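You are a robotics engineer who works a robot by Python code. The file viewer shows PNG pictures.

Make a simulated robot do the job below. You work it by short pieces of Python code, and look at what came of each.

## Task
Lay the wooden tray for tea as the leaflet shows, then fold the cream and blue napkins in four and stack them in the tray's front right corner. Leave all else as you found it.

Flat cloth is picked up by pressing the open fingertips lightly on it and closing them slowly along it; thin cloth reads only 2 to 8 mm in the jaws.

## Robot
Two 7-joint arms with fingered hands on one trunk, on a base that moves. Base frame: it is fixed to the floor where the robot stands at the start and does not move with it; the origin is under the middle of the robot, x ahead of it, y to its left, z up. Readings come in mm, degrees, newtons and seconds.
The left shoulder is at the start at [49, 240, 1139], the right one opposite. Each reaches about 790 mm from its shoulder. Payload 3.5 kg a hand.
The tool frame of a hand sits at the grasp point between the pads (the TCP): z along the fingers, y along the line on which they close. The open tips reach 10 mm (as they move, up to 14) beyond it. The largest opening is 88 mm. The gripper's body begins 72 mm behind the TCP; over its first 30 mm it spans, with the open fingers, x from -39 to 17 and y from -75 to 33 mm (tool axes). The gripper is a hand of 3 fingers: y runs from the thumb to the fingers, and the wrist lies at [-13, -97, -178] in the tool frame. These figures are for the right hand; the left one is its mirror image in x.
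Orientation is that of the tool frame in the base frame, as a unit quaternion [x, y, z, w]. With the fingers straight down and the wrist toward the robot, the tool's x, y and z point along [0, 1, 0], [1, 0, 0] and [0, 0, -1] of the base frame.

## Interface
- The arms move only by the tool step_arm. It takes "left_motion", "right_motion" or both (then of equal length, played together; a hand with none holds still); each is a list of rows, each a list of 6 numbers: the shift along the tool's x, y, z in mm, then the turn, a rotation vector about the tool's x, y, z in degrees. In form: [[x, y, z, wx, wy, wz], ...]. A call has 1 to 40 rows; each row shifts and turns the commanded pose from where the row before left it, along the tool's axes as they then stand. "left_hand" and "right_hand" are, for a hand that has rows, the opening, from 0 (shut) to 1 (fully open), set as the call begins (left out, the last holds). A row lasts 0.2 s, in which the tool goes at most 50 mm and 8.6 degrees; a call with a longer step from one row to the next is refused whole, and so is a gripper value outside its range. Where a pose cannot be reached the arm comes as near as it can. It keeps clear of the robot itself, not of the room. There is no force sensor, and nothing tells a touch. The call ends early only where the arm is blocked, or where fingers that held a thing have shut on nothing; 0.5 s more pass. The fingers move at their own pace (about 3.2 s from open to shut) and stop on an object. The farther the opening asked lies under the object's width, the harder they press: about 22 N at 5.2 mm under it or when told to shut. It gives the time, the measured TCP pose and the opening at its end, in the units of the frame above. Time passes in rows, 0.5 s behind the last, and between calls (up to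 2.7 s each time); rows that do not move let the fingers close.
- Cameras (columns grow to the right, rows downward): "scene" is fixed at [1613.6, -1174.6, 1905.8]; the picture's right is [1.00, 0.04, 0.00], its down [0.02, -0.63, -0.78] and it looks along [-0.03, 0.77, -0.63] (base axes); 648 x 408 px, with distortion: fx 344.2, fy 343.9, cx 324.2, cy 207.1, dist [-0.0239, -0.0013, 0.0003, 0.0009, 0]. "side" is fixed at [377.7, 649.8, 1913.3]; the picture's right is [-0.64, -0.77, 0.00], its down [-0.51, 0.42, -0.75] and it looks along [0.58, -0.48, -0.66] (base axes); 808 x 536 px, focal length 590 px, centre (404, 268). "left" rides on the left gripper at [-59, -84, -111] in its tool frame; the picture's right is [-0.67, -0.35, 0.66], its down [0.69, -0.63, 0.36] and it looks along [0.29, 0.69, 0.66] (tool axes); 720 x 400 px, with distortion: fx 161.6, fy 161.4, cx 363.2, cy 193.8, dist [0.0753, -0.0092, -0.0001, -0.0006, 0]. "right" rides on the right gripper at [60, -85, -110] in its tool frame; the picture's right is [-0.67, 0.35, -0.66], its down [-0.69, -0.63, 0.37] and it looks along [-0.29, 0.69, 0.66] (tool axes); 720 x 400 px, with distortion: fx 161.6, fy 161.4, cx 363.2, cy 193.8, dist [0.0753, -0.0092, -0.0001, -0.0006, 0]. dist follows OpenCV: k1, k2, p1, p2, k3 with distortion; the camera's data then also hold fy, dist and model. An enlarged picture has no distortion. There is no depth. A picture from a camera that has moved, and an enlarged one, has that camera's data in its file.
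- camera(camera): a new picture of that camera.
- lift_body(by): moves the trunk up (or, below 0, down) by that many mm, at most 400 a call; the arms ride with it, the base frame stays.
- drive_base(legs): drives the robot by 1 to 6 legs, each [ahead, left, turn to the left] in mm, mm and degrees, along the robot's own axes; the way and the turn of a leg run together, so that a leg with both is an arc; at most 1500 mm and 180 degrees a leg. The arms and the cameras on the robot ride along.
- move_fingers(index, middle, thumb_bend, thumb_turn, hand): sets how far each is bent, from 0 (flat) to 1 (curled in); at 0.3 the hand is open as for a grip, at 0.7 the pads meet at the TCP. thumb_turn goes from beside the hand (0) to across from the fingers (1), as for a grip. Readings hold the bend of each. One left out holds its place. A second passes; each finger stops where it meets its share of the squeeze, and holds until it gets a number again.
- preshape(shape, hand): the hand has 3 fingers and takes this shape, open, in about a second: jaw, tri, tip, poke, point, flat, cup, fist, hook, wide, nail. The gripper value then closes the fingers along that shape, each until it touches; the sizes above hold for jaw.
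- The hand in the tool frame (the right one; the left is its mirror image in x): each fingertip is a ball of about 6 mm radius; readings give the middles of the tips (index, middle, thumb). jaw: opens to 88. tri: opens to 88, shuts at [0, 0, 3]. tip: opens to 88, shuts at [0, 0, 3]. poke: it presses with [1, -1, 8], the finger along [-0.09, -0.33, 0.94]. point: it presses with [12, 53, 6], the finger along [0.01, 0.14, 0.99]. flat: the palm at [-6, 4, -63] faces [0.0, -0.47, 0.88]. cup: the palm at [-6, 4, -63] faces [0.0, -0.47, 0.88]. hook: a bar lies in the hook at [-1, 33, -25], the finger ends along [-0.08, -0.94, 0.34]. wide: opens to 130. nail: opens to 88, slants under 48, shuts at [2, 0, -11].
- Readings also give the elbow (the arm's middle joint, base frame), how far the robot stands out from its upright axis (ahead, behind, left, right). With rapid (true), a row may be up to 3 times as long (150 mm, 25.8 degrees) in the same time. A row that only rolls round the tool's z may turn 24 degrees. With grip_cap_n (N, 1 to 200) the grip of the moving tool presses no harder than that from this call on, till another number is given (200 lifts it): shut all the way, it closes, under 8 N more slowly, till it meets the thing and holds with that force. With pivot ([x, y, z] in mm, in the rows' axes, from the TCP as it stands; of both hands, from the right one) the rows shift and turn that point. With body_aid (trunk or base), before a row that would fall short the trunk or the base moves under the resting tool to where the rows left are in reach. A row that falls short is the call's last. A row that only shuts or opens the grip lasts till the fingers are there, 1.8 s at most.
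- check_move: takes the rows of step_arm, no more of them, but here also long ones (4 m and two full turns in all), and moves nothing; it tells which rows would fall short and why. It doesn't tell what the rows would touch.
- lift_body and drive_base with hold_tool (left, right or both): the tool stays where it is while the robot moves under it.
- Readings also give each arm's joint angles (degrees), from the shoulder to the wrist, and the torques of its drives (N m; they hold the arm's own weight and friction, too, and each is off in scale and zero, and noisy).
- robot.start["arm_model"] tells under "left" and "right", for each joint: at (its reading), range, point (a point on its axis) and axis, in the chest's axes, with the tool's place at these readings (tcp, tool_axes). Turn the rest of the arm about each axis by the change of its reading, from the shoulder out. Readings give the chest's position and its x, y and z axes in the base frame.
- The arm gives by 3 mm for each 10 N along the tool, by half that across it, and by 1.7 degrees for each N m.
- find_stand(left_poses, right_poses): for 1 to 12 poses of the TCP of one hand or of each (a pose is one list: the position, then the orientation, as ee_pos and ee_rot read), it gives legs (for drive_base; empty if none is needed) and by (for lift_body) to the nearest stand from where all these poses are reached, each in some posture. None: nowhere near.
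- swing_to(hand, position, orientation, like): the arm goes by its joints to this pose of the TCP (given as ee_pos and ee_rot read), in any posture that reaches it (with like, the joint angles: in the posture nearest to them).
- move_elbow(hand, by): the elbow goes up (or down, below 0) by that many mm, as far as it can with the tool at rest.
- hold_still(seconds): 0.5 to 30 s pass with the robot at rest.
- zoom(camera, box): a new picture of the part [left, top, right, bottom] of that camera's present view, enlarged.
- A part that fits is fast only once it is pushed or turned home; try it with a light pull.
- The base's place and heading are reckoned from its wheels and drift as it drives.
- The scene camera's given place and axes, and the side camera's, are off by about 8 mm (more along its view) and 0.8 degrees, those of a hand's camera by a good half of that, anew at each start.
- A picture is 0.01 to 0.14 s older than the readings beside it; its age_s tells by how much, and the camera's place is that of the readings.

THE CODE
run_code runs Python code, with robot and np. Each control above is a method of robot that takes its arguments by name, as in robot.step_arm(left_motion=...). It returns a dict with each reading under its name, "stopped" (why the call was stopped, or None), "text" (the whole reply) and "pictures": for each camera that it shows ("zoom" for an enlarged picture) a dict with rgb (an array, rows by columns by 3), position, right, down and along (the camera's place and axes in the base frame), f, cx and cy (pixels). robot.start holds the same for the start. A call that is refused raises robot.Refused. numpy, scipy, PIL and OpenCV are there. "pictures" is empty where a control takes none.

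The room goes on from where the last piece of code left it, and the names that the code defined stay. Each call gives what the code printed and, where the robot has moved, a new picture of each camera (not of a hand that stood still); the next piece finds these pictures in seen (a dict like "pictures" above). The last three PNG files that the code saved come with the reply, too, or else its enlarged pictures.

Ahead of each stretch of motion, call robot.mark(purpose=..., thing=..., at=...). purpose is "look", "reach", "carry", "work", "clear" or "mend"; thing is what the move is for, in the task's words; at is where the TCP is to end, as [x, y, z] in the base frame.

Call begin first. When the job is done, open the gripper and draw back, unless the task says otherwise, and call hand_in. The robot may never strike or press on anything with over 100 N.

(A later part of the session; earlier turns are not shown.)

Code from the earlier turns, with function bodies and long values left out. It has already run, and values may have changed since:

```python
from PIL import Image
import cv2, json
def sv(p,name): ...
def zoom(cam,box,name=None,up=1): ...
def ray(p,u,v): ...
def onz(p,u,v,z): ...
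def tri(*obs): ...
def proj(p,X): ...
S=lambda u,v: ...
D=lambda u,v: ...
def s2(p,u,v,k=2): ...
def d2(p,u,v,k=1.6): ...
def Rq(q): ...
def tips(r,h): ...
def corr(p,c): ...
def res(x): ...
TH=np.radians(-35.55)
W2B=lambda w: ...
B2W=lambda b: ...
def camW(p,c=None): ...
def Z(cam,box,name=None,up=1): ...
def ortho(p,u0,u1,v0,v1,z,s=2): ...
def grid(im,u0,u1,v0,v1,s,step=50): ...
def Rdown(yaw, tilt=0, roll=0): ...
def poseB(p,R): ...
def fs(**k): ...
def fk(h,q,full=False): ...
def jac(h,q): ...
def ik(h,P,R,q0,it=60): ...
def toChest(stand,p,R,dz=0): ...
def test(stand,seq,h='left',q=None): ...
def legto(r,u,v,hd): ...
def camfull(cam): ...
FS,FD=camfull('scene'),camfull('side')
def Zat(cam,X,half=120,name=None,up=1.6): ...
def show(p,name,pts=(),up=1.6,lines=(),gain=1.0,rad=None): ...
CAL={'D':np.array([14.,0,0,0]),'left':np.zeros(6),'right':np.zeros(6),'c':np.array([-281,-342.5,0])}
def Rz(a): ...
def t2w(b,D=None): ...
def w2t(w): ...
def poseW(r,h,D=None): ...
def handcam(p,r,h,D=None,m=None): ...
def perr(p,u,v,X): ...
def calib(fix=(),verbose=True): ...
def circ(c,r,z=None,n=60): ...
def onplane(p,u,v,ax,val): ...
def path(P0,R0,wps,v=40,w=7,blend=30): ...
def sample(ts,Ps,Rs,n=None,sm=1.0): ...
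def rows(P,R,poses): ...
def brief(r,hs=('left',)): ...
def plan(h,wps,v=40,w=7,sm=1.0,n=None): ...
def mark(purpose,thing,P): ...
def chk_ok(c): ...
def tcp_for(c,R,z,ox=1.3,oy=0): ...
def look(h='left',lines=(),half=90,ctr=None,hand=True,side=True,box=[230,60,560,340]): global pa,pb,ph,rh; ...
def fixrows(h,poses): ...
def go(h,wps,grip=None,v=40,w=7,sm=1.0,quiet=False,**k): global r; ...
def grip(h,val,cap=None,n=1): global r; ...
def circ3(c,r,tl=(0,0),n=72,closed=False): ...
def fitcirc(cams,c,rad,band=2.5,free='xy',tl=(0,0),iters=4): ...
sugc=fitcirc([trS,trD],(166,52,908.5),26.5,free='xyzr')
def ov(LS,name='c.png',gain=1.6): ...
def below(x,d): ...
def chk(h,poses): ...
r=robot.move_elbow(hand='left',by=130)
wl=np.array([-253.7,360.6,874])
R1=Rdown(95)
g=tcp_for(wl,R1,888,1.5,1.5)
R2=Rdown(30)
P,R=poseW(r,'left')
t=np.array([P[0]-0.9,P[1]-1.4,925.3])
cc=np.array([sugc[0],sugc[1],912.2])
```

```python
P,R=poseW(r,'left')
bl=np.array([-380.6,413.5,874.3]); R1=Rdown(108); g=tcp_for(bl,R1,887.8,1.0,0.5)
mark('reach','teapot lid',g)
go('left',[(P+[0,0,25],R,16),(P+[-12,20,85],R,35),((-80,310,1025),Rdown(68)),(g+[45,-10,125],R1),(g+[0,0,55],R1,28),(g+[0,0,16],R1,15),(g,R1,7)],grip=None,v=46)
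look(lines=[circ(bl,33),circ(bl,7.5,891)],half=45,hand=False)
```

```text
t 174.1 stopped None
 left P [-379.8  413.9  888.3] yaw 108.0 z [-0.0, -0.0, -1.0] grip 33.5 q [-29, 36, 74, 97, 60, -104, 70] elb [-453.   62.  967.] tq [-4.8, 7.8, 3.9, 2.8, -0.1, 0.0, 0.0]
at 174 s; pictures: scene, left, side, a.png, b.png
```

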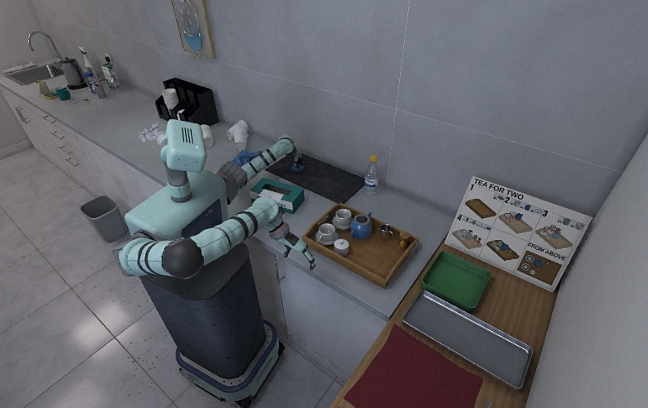

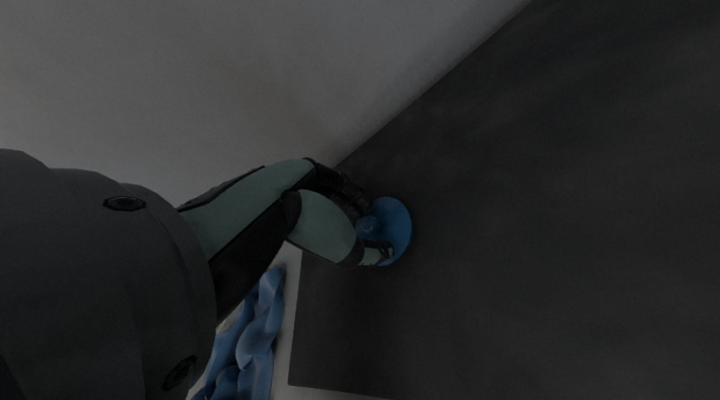

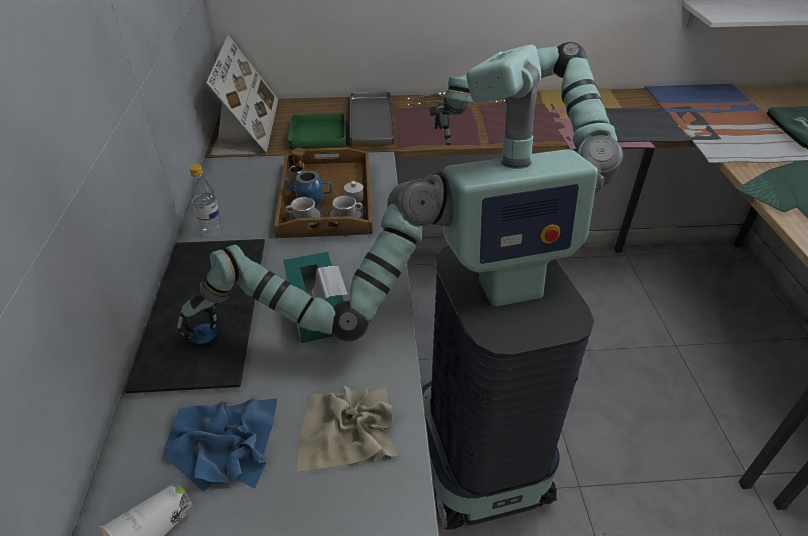

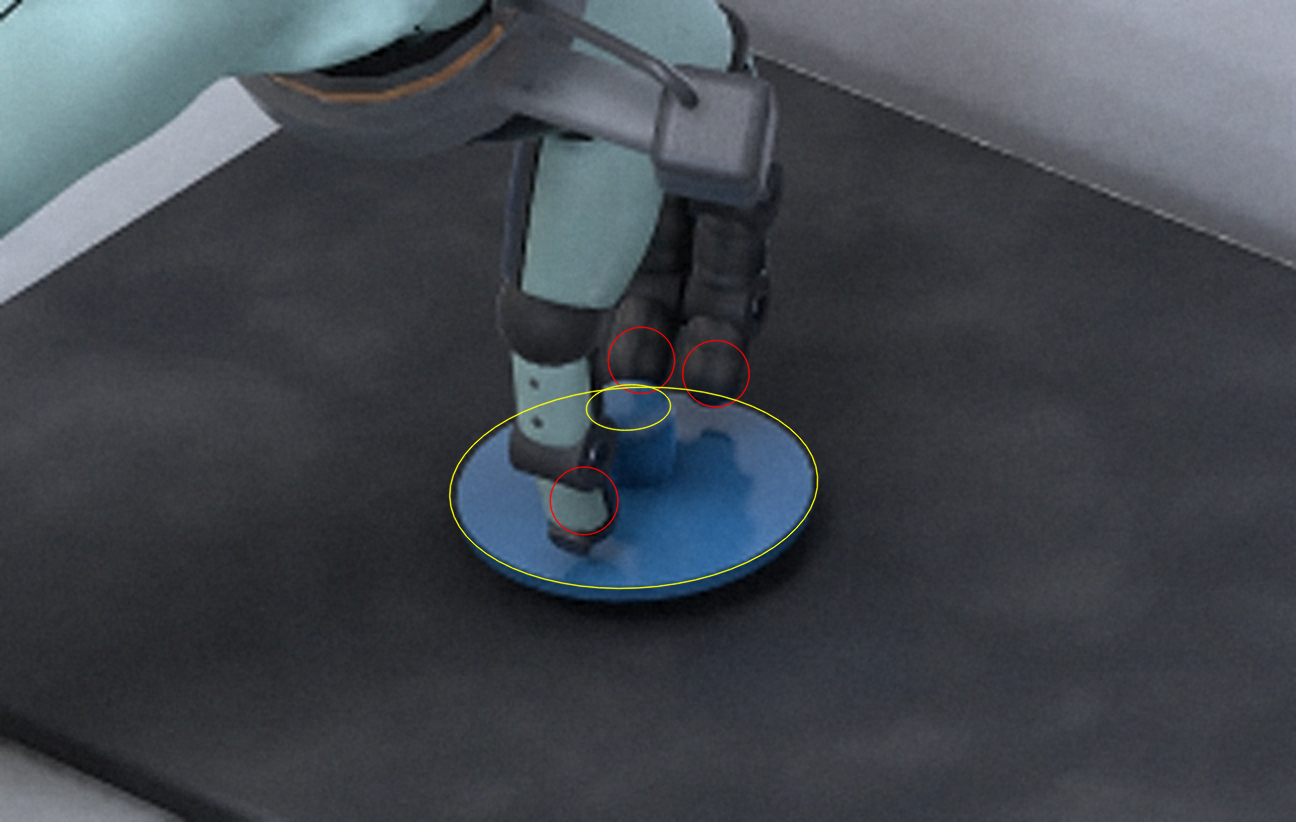

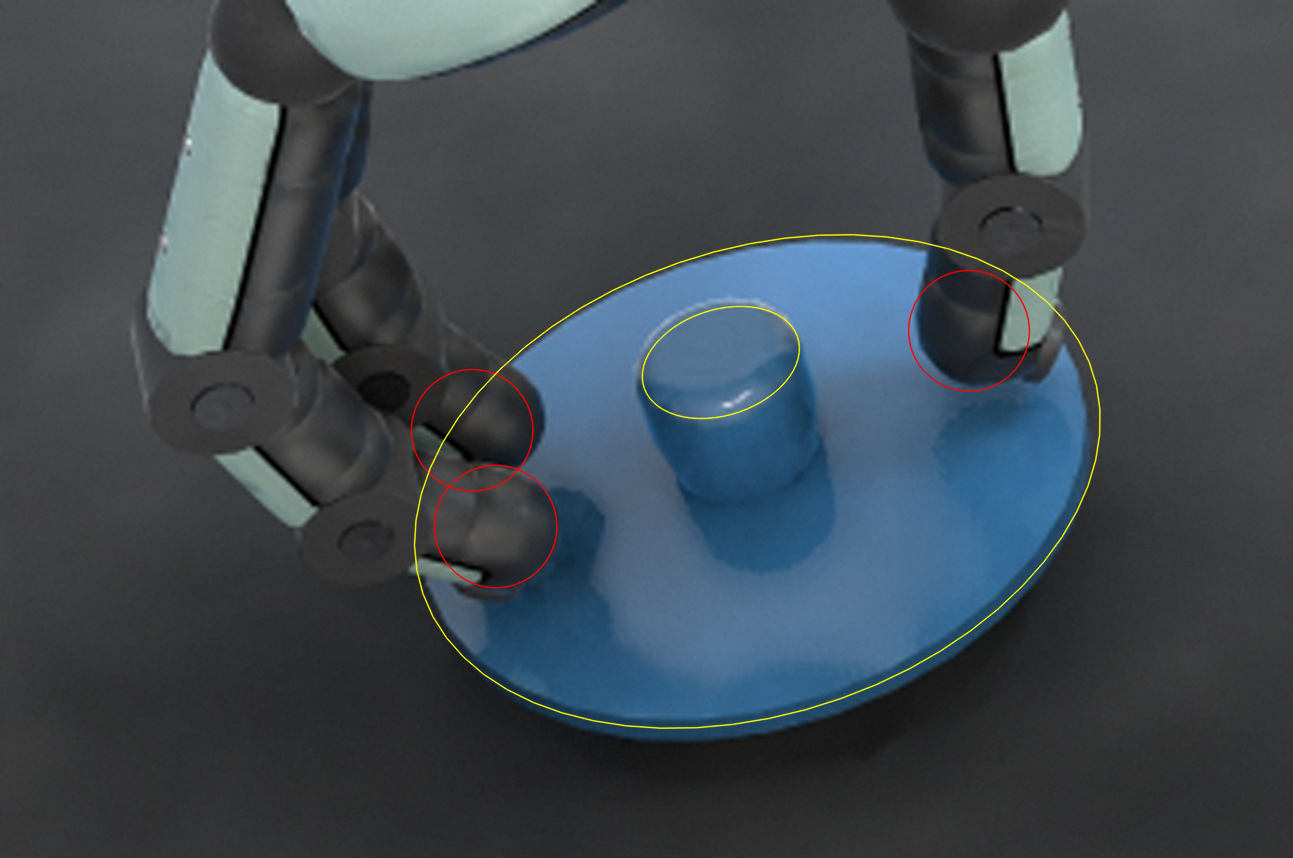

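```python
grip('left',0,cap=7)
assert 4<r['left_grip_width']<16
P,R=poseW(r,'left'); R2=Rdown(38)
stc=np.array([171.5,186.6,949.6]); t=tcp_for(stc,R2,966.9,0.4,0)
mark('carry','teapot lid',t)
go('left',[(P+[0,0,25],R,11),(P+[5,0,135],R,30),((-100,340,1040),Rdown(68)),((120,215,1035),Rdown(42)),(t+[-3,2,45],R2,25),(t+[0,0,14],R2,14)],v=40,w=6.5)
cc=np.array([stc[0],stc[1],874.3+78.6+14])
look(lines=[circ(cc,32),circ(cc,7.5,cc[2]+17),circ(cc,34,949.6)],half=50,ctr=cc-[0,0,10],hand=False)
print(fitcirc([pa,pb],cc,32,band=2.5,free='xyzab'))
```

```text
t 175.9 stopped None
 left P [-379.3  413.4  888. ] yaw 107.9 z [-0.0, -0.0, -1.0] grip 11.5 q [-29, 36, 74, 98, 60, -104, 70] elb [-453.   62.  967.] tq [-4.4, 7.7, 3.8, 2.9, -0.1, -0.0, 0.0]
 tips [[-4.5, 12.8, 2.7], [10.0, 9.8, 2.2], [0.2, -9.2, 2.0]] [0.65, 0.66, 0.65, 1.0]
t 181.8 stopped None
 left P [172.2 186.7 981.1] yaw 38.2 z [0.0, 0.0, -1.0] grip 10.2 q [37, 78, -17, 105, 83, -98, 86] elb [-190.  200. 1105.] tq [7.6, 7.9, 5.4, 1.0, -0.3, -0.0, 0.1]
[172.  189.2 964.4  32.    1.    1. ]
at 182 s; pictures: scene, left, side, a.png, b.png
```

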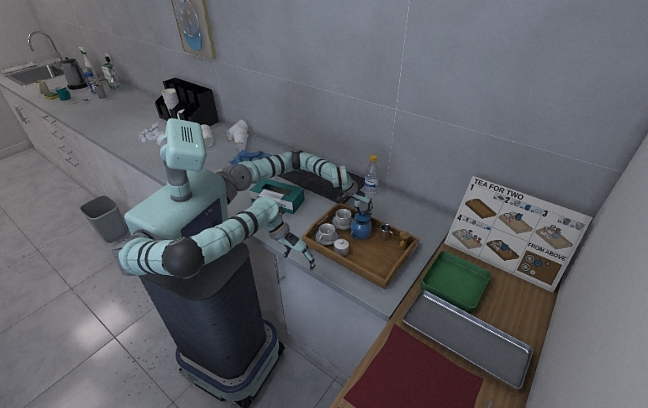

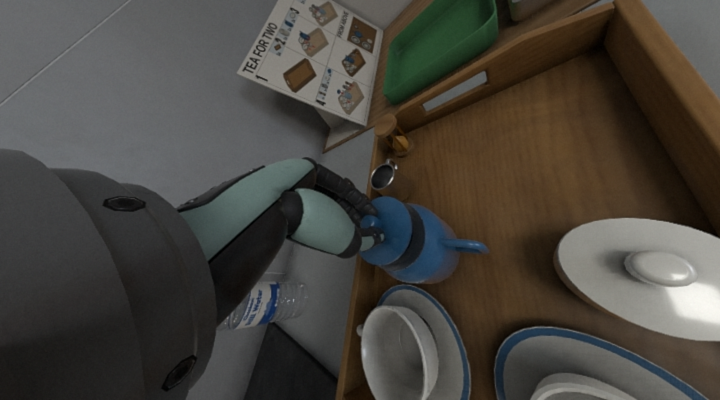

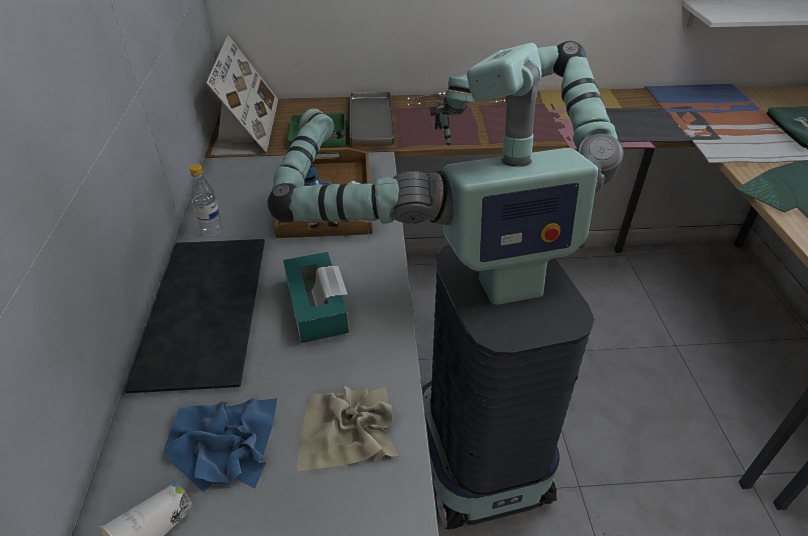

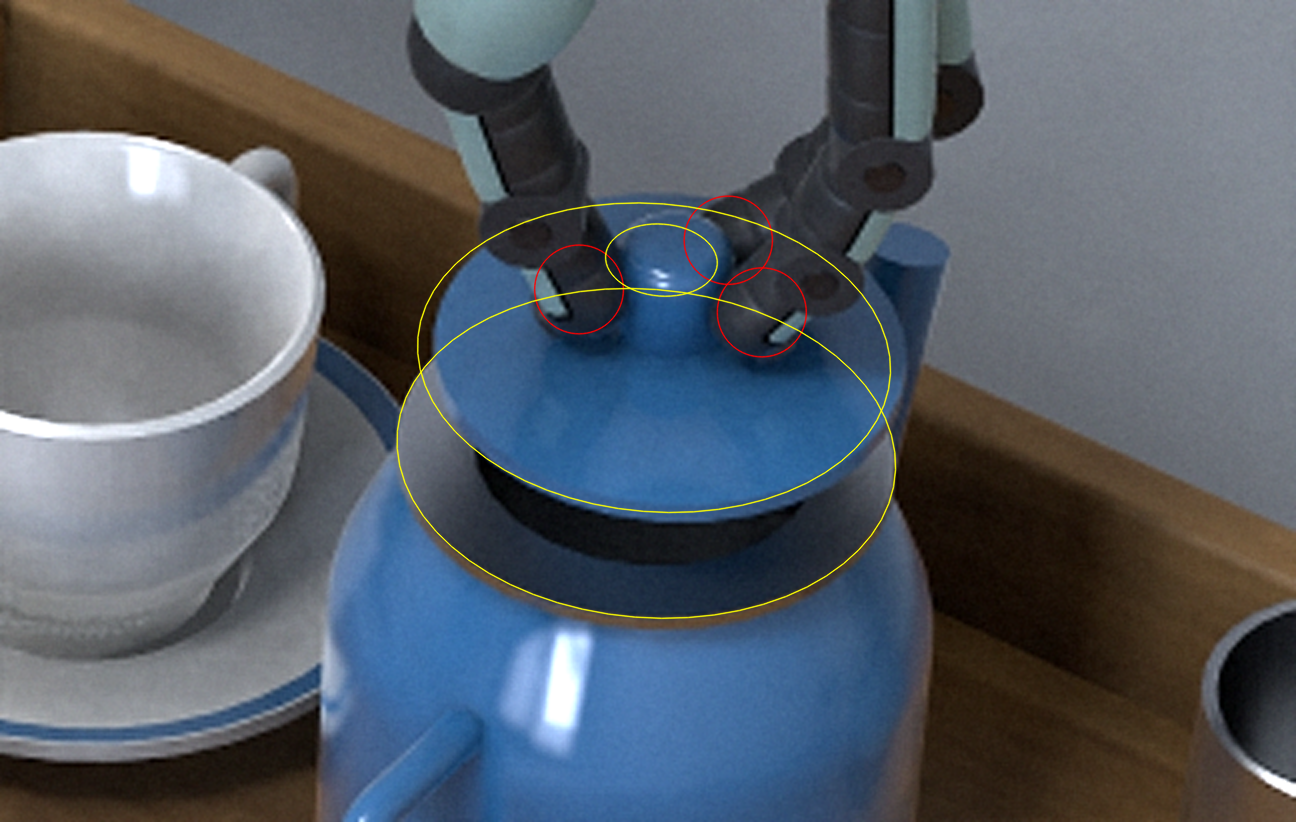

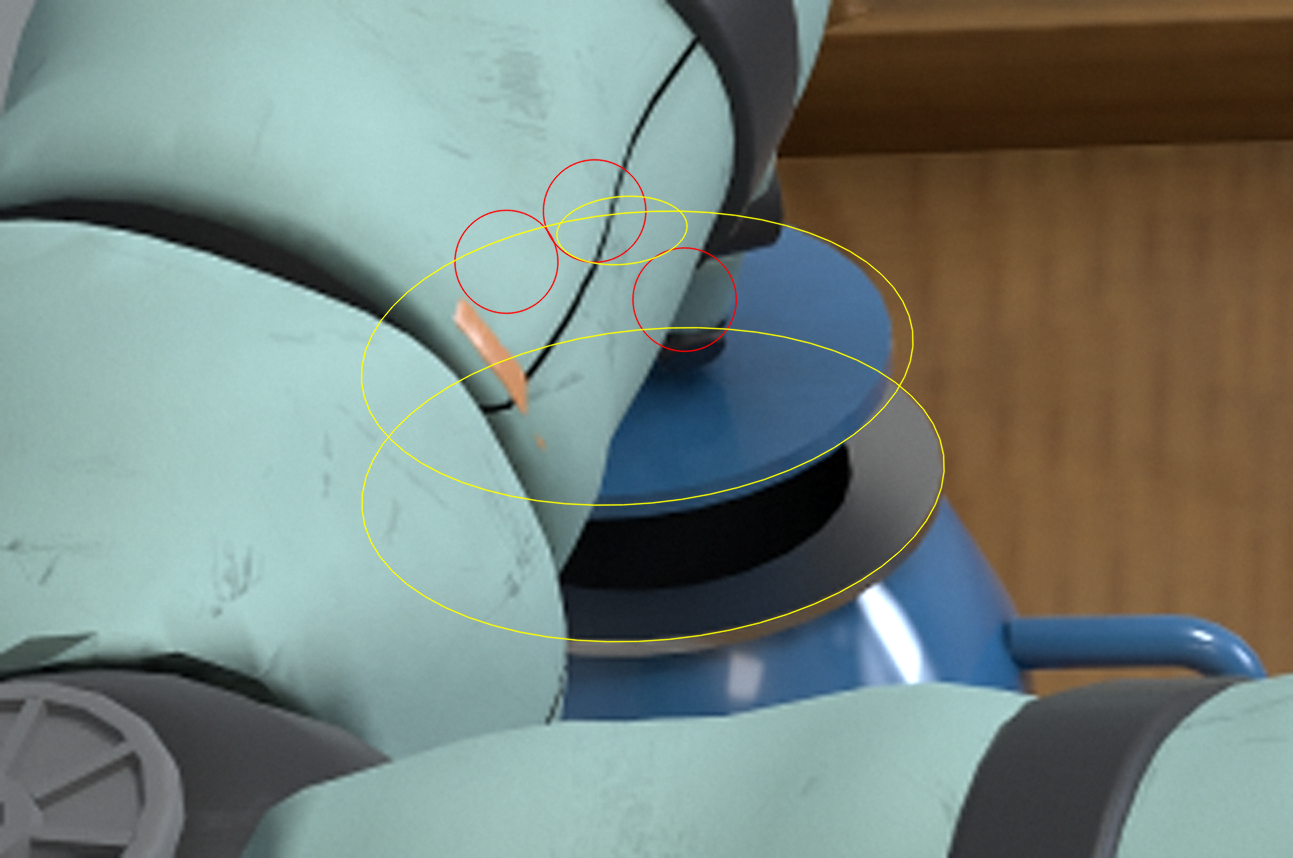

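```python
P,R=poseW(r,'left'); t=np.array([P[0]-1.0,P[1]-2.3,966.6])
go('left',[(t+[0,0,10],R,3.5),(t,R,4)])
mark('clear','teapot lid',t+[0,0,50])
grip('left',0.28)
cc=np.array([stc[0],stc[1],953])
look(lines=[circ(cc,32),circ(cc,7.5,cc[2]+17)],half=50,ctr=cc-[0,0,5],side=False)
n1=Zat('side',(-650,70,860),120); show(n1,'b.png',up=1.7,gain=1.4)
```

```text
t 183.2 stopped None
 left P [171.6 184.9 967.1] yaw 38.2 z [0.0, 0.0, -1.0] grip 10.2 q [35, 77, -16, 106, 81, -97, 86] elb [-190.  199. 1094.] tq [7.1, 7.8, 5.2, 1.0, -0.3, 0.0, 0.1]
t 184.7 stopped None
 left P [171.3 183.9 966.1] yaw 38.2 z [0.0, 0.0, -1.0] grip 35.0 q [35, 77, -16, 106, 81, -97, 87] elb [-190.  198. 1093.] tq [7.4, 7.9, 5.2, 0.9, -0.2, -0.1, 0.0]
 tips [[-5.3, 23.4, 3.0], [9.8, 24.6, 2.9], [0.0, -25.6, 3.6]] [0.54, 0.54, 0.55, 1.0]
at 185 s; pictures: scene, left, side, a.png, c.png, b.png
```

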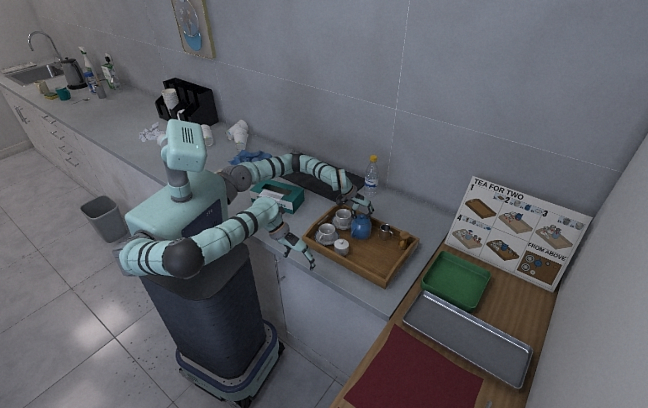

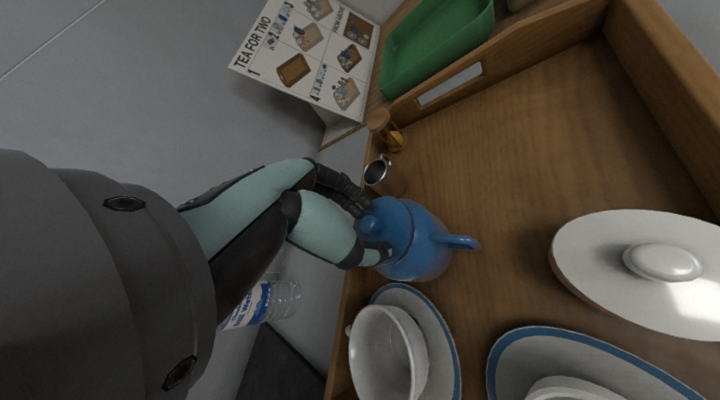

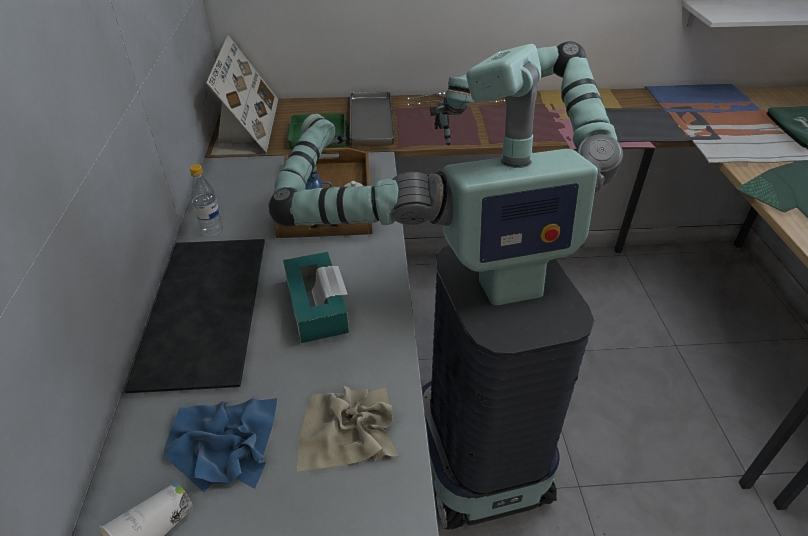

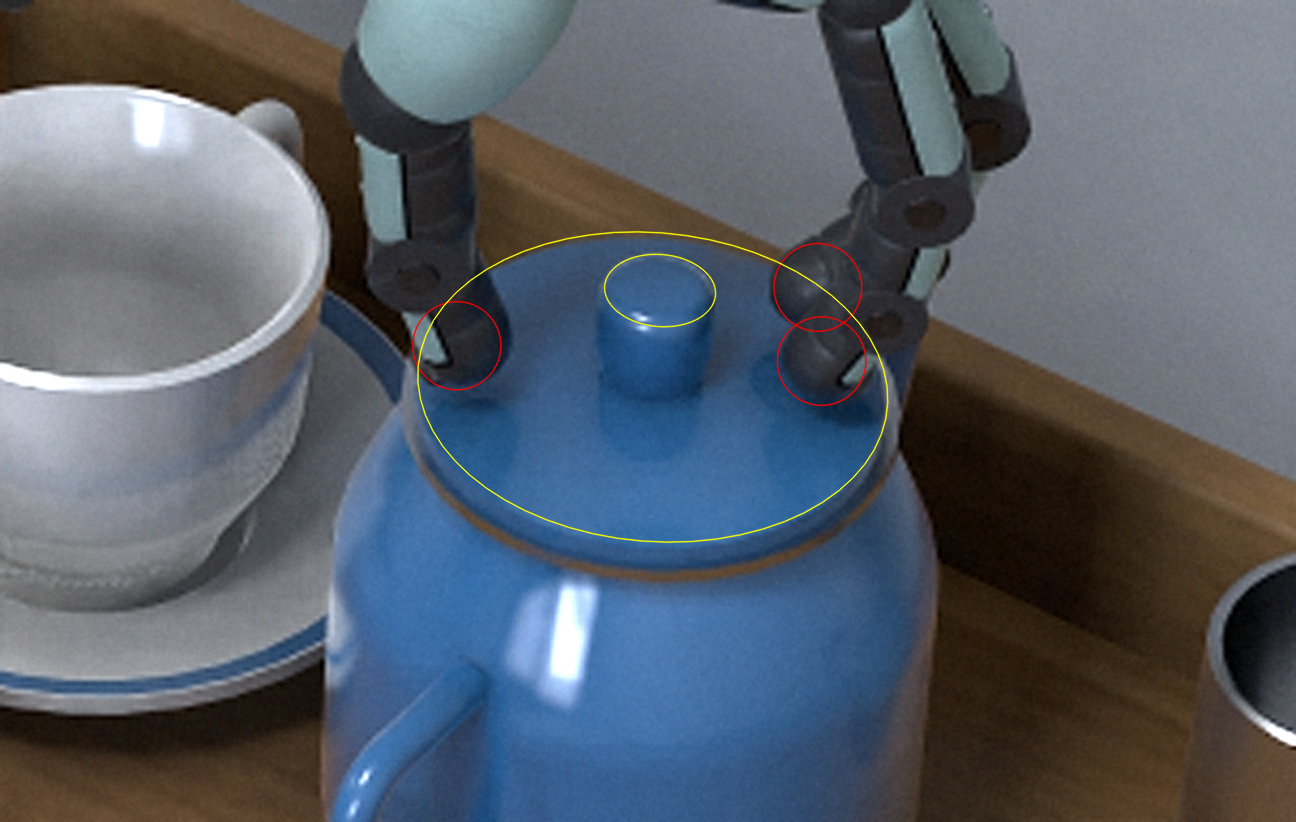

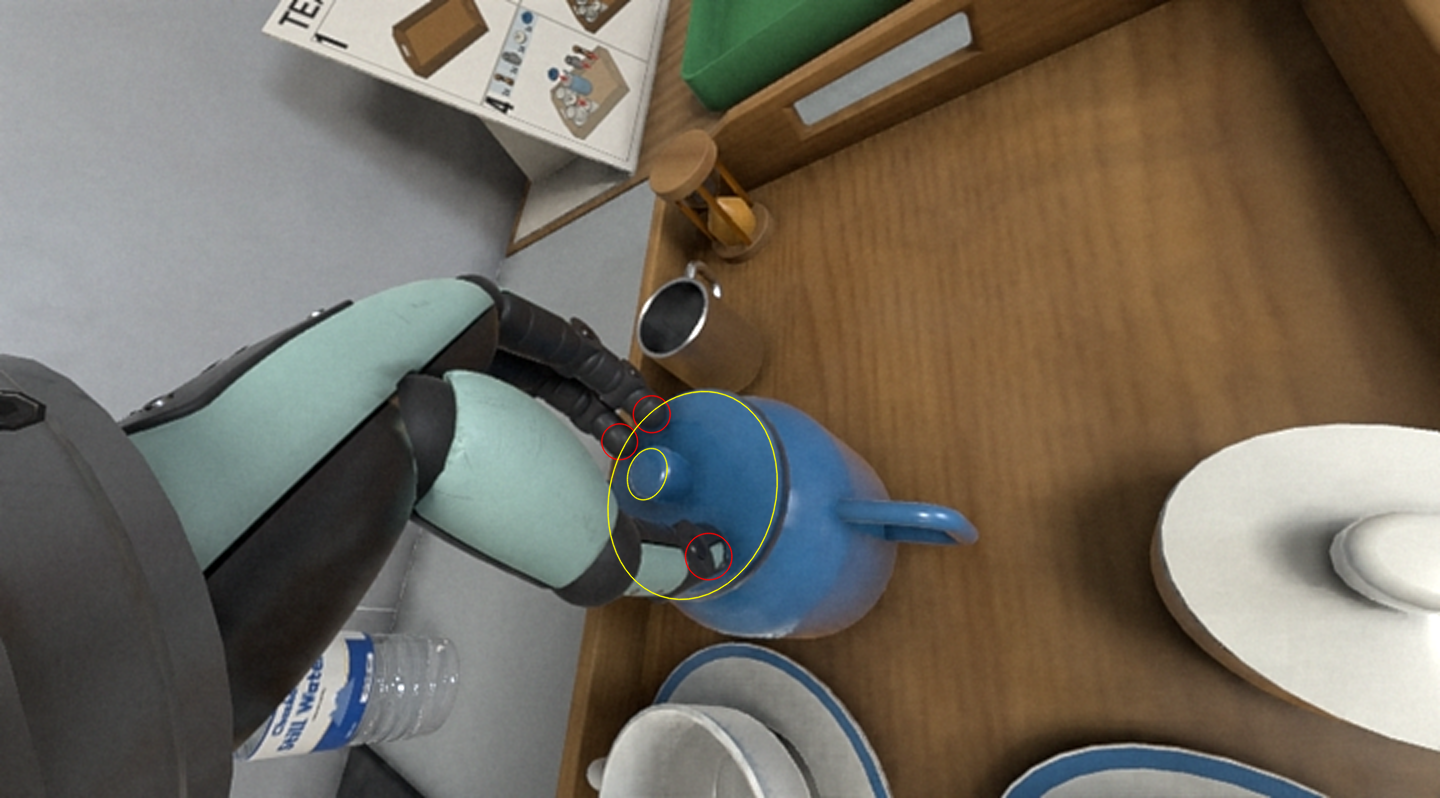

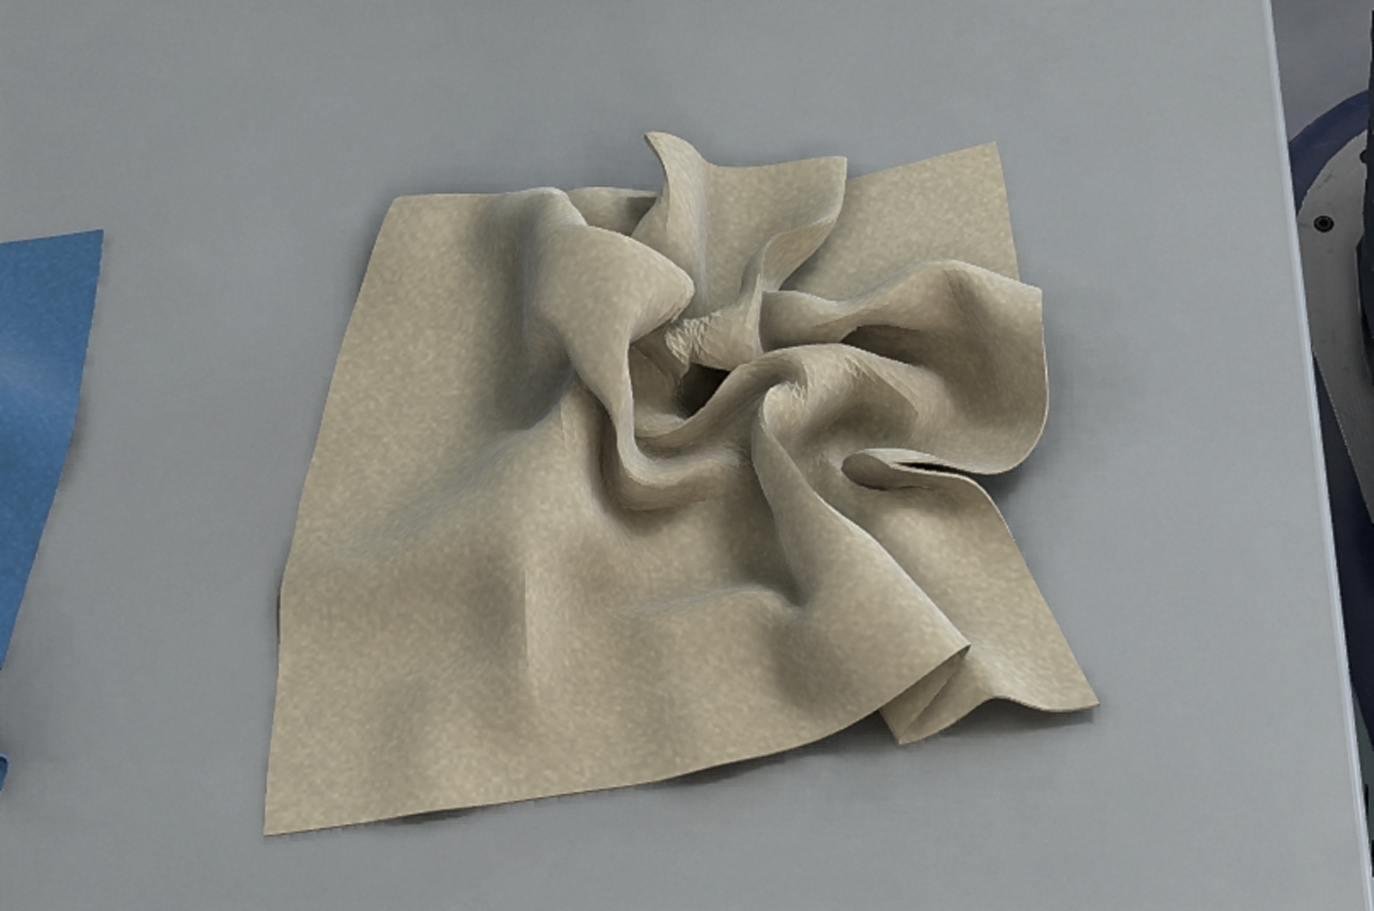

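```python
n2=Zat('side',(-675,335,860),125); show(n2,'a.png',up=1.7,gain=1.6)
n3=Zat('scene',(-650,70,860),100); show(n3,'b.png',up=2.1,gain=1.4)
n4=Zat('scene',(-675,335,860),100); show(n4,'c.png',up=2.1,gain=1.7)
print(FS['position'],FD['position'])
```

```text
[ 702.3 -757.2 1902.1] [-1361.8     5.   1915.6]
at 185 s; pictures: a.png, b.png, c.png
```

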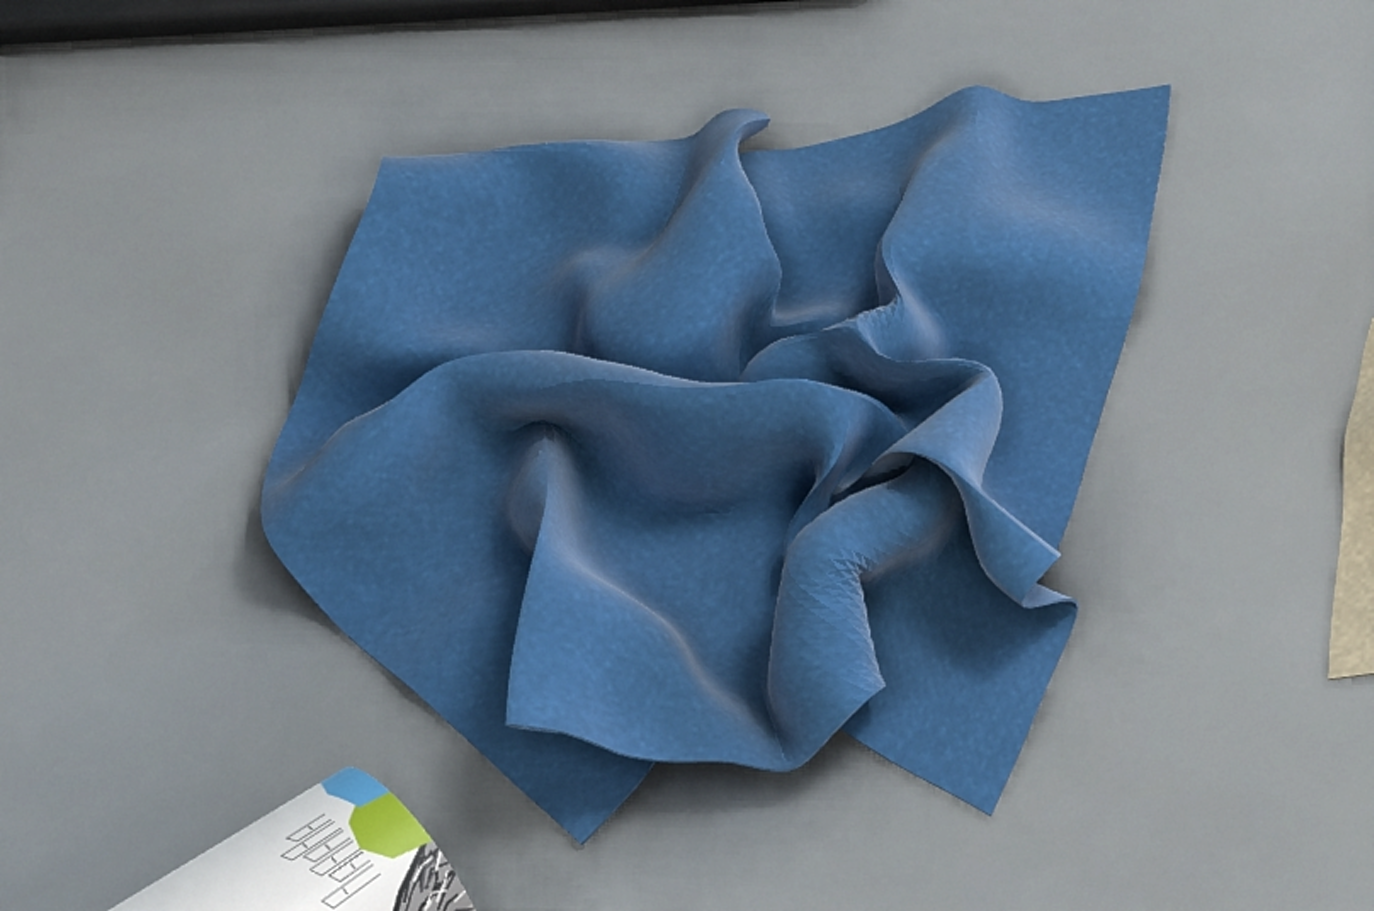

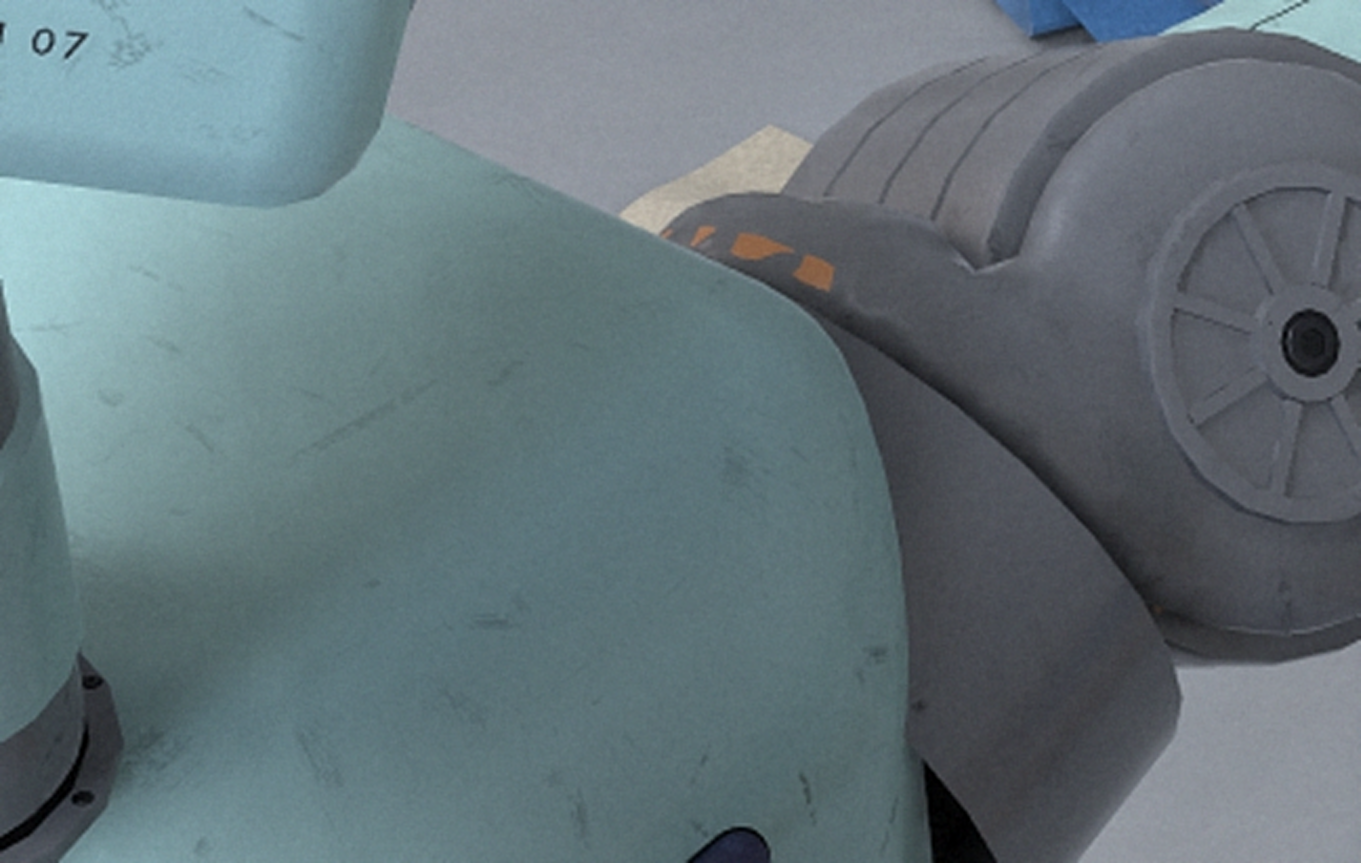

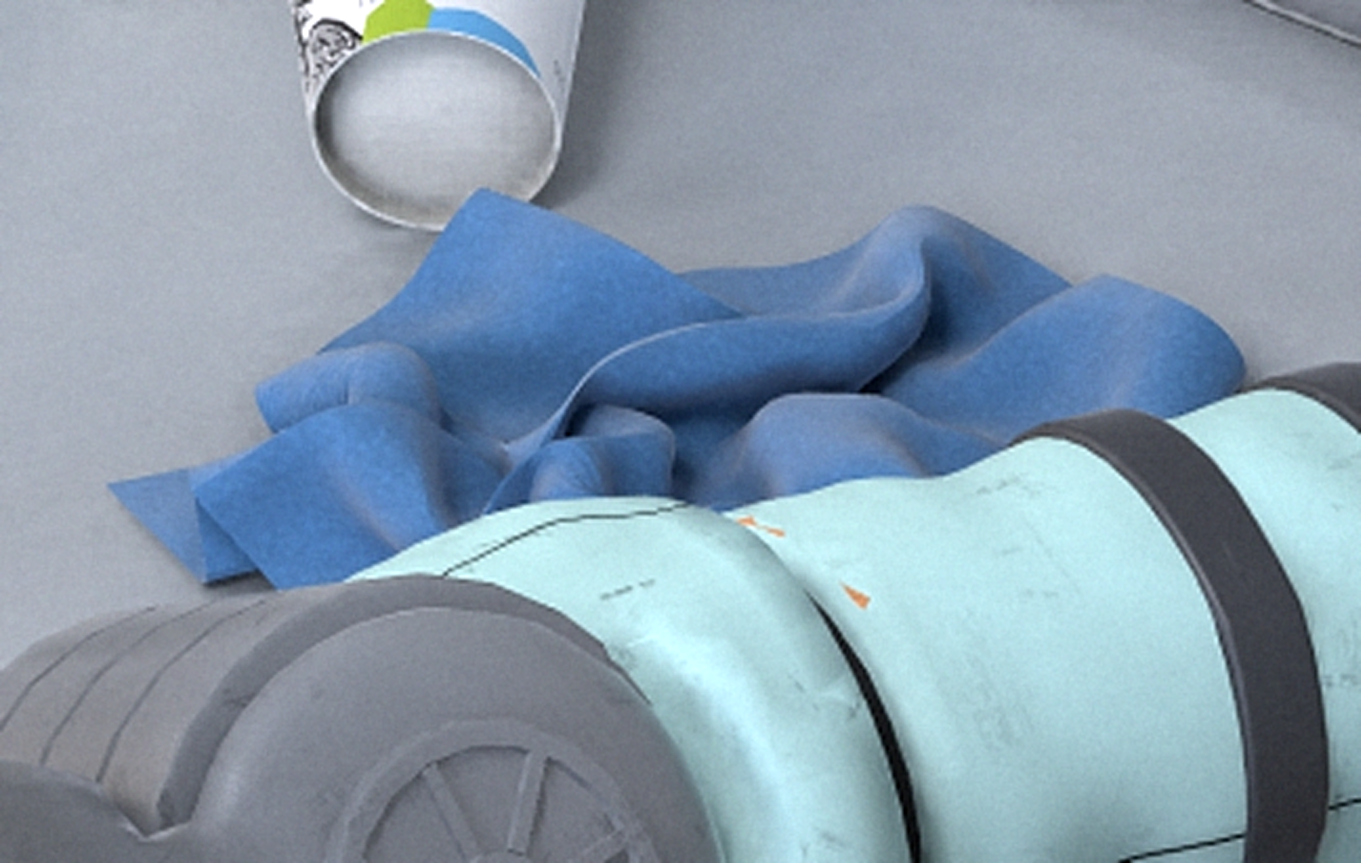

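```python
def top(p,u0,u1,v0,v1,z=853.5,s=3,name=None,gain=1.5,step=20,pts=(),lines=()):
    im=np.clip(ortho(p,u0,u1,v0,v1,z,s)*gain,0,255).astype(np.uint8); im=grid(im,u0,u1,v0,v1,s,step)
    for X in pts: cv2.circle(im,(int((X[0]-u0)*s),int((v1-X[1])*s)),int(6*s),(255,0,0),1,cv2.LINE_AA)
    for L in lines:
        L=np.array(L); cv2.polylines(im,[np.stack([(L[:,0]-u0)*s,(v1-L[:,1])*s],1).astype(np.int32)],True,(255,0,255),1,cv2.LINE_AA)
    if name: Image.fromarray(im).save(name)
    return im
top(n1,-790,-510,-70,210,name='a.png',s=3.4); top(n2,-820,-530,190,480,name='b.png',s=3.4,gain=1.8)
def arc(s,leg,n=20):
    u,v,h=s; out=[]
    for k in range(n):
        a=np.radians(h+leg[2]*(k+.5)/n+leg[2]*0); u+=(leg[0]*np.cos(a)-leg[1]*np.sin(a))/n; v+=(leg[0]*np.sin(a)+leg[1]*np.cos(a))/n; out.append((u,v,h+leg[2]*(k+1)/n))
    return out
def twist(s,e):
    th=np.radians(e[2]-s[2]); d=np.array(e[:2])-np.array(s[:2]); a=np.radians(s[2])+th/2; k=1 if abs(th)<1e-6 else (th/2)/np.sin(th/2)
    return [float(k*(d[0]*np.cos(a)+d[1]*np.sin(a))),float(k*(-d[0]*np.sin(a)+d[1]*np.cos(a))),float(np.degrees(th))]
BO=np.array([(250,130),(245,200),(100,205),(-215,200),(-235,130)]); BO=np.r_[BO,BO*[1,-1]]
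def vmax(s): return max(s[1]+x*np.sin(np.radians(s[2]))+y*np.cos(np.radians(s[2])) for x,y in BO)
def stand():
    x,y,h=r['robot x, y, heading']; w=t2w([x,y,0]); return (w[0],w[1],h-np.degrees(TH)+CAL['D'][3])
s0=stand(); print(s0,vmax(s0))
for mid in[(-450,-500,10.4),(-420,-520,30),(-450,-520,40)]:
    e=(-665,-430,90); A=arc(s0,twist(s0,mid)); B=arc(mid,twist(mid,e)); print(mid,max(map(vmax,A)),max(map(vmax,B)),B[-1])
def pair(C,phi,s,sig,z):
    l=np.array([-np.sin(np.radians(phi)),np.cos(np.radians(phi))]); C=np.array(C,float)
    return ((*(C+s*l),z),phi-sig),((*(C-s*l),z),phi+sig)
PS=[pair((-640,5),90,65,40,861),pair((-660,20),90,120,30,1130),pair((-660,150),90,120,30,990),pair((-660,0),90,120,30,865),pair((-669,260),90,85,40,861),pair((-720,0),45,50,35,861),pair((-660,60),135,120,30,865)]
for sd in[(-665,-430,90)]:
    test(sd,[('L',*p[0]) for p in PS],'left',np.array(r['left_joint angles'])); test(sd,[('R',*p[1]) for p in PS],'right',np.array(r['right_joint angles']))
```

```text
(np.float64(-267.65898750632886), np.float64(-340.75820892050456), np.float64(10.420232004733887)) -99.74439608743955
(-450, -500, 10.4) -107.71163046122192 -106.47233688361516 (np.float64(-665.0432323877192), np.float64(-429.9859243388823), 90.0)
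(-420, -520, 30) -103.931111048903 -128.69766309367532 (np.float64(-665.0279889634811), np.float64(-429.9897183399456), 89.99999999999999)
(-450, -520, 40) -101.09219364291215 -143.87239084070043 (np.float64(-665.0170563495308), np.float64(-429.9928601327547), 90.0)
L (np.float64(-705.0), np.float64(5.0000000000000036), 861) 50 0.0 [ 48.  37. -48. 121.  65. -94.  63.] elb [-1038.  -152.   959.]
L (np.float64(-780.0), np.float64(20.000000000000007), 1130) 60 0.0 [  83.   58.  -32.  121.  118. -117.   85.] elb [-1081.  -106.  1160.]
L (np.float64(-780.0), np.float64(150.0), 990) 60 0.0 [  64.   39.  -29.   97.   85. -103.   53.] elb [-1029.   -98.  1035.]
L (np.float64(-780.0), np.float64(7.34788079488412e-15), 865) 60 0.0 [  36.   42.  -36.  129.   66. -100.   65.] elb [-1078.  -202.   943.]
L (np.float64(-754.0), np.float64(260.0), 861) 50 0.1 [ 70.  19. -28.  47.  73. -72.   2.] elb [-927.  -75. 1025.]
L (np.float64(-755.3553390593273), np.float64(35.35533905932738), 861) 10 0.3 [  42.   32.  -25.  105.   98. -101.    0.] elb [-1028.  -171.   933.]
L (np.float64(-744.8528137423857), np.float64(-24.852813742385692), 865) 105 0.0 [  62.   37.  -67.  129.   86. -145.  161.] elb [-1017.  -106.  1008.]
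R (np.float64(-575.0), np.float64(4.9999999999999964), 861) 130 0.1 [  94.   61. -104.  126. -155.   48. -120.] elb [-257. -106. 1180.]
R (np.float64(-540.0), np.float64(19.999999999999993), 1130) 120 0.0 [ 133.   78.  -99.  123. -100.   64. -153.] elb [-232. -200. 1324.]
R (np.float64(-540.0), np.float64(150.0), 990) 120 0.0 [ 112.   61. -104.   99. -105.   44. -154.] elb [-278. -111. 1257.]
R (np.float64(-540.0), np.float64(-7.34788079488412e-15), 865) 120 0.0 [  98.   65. -110.  131. -162.   53. -108.] elb [-244. -120. 1200.]
R (np.float64(-584.0), np.float64(260.0), 861) 130 60.0 [  87.   31.  -84.   46.  -90.   46. -170.] elb [-389.  -54. 1109.]
R (np.float64(-684.6446609406727), np.float64(-35.35533905932738), 861) 80 0.0 [ 111.   21. -108.  118. -152.   96.  -70.] elb [-471.  -54. 1209.]
R (np.float64(-575.1471862576143), np.float64(144.8528137423857), 865) 165 60.0 [  78.   44.  -70.   70.  -90.   61. -170.] elb [-314.  -78. 1091.]
at 185 s; pictures: a.png, b.png
```

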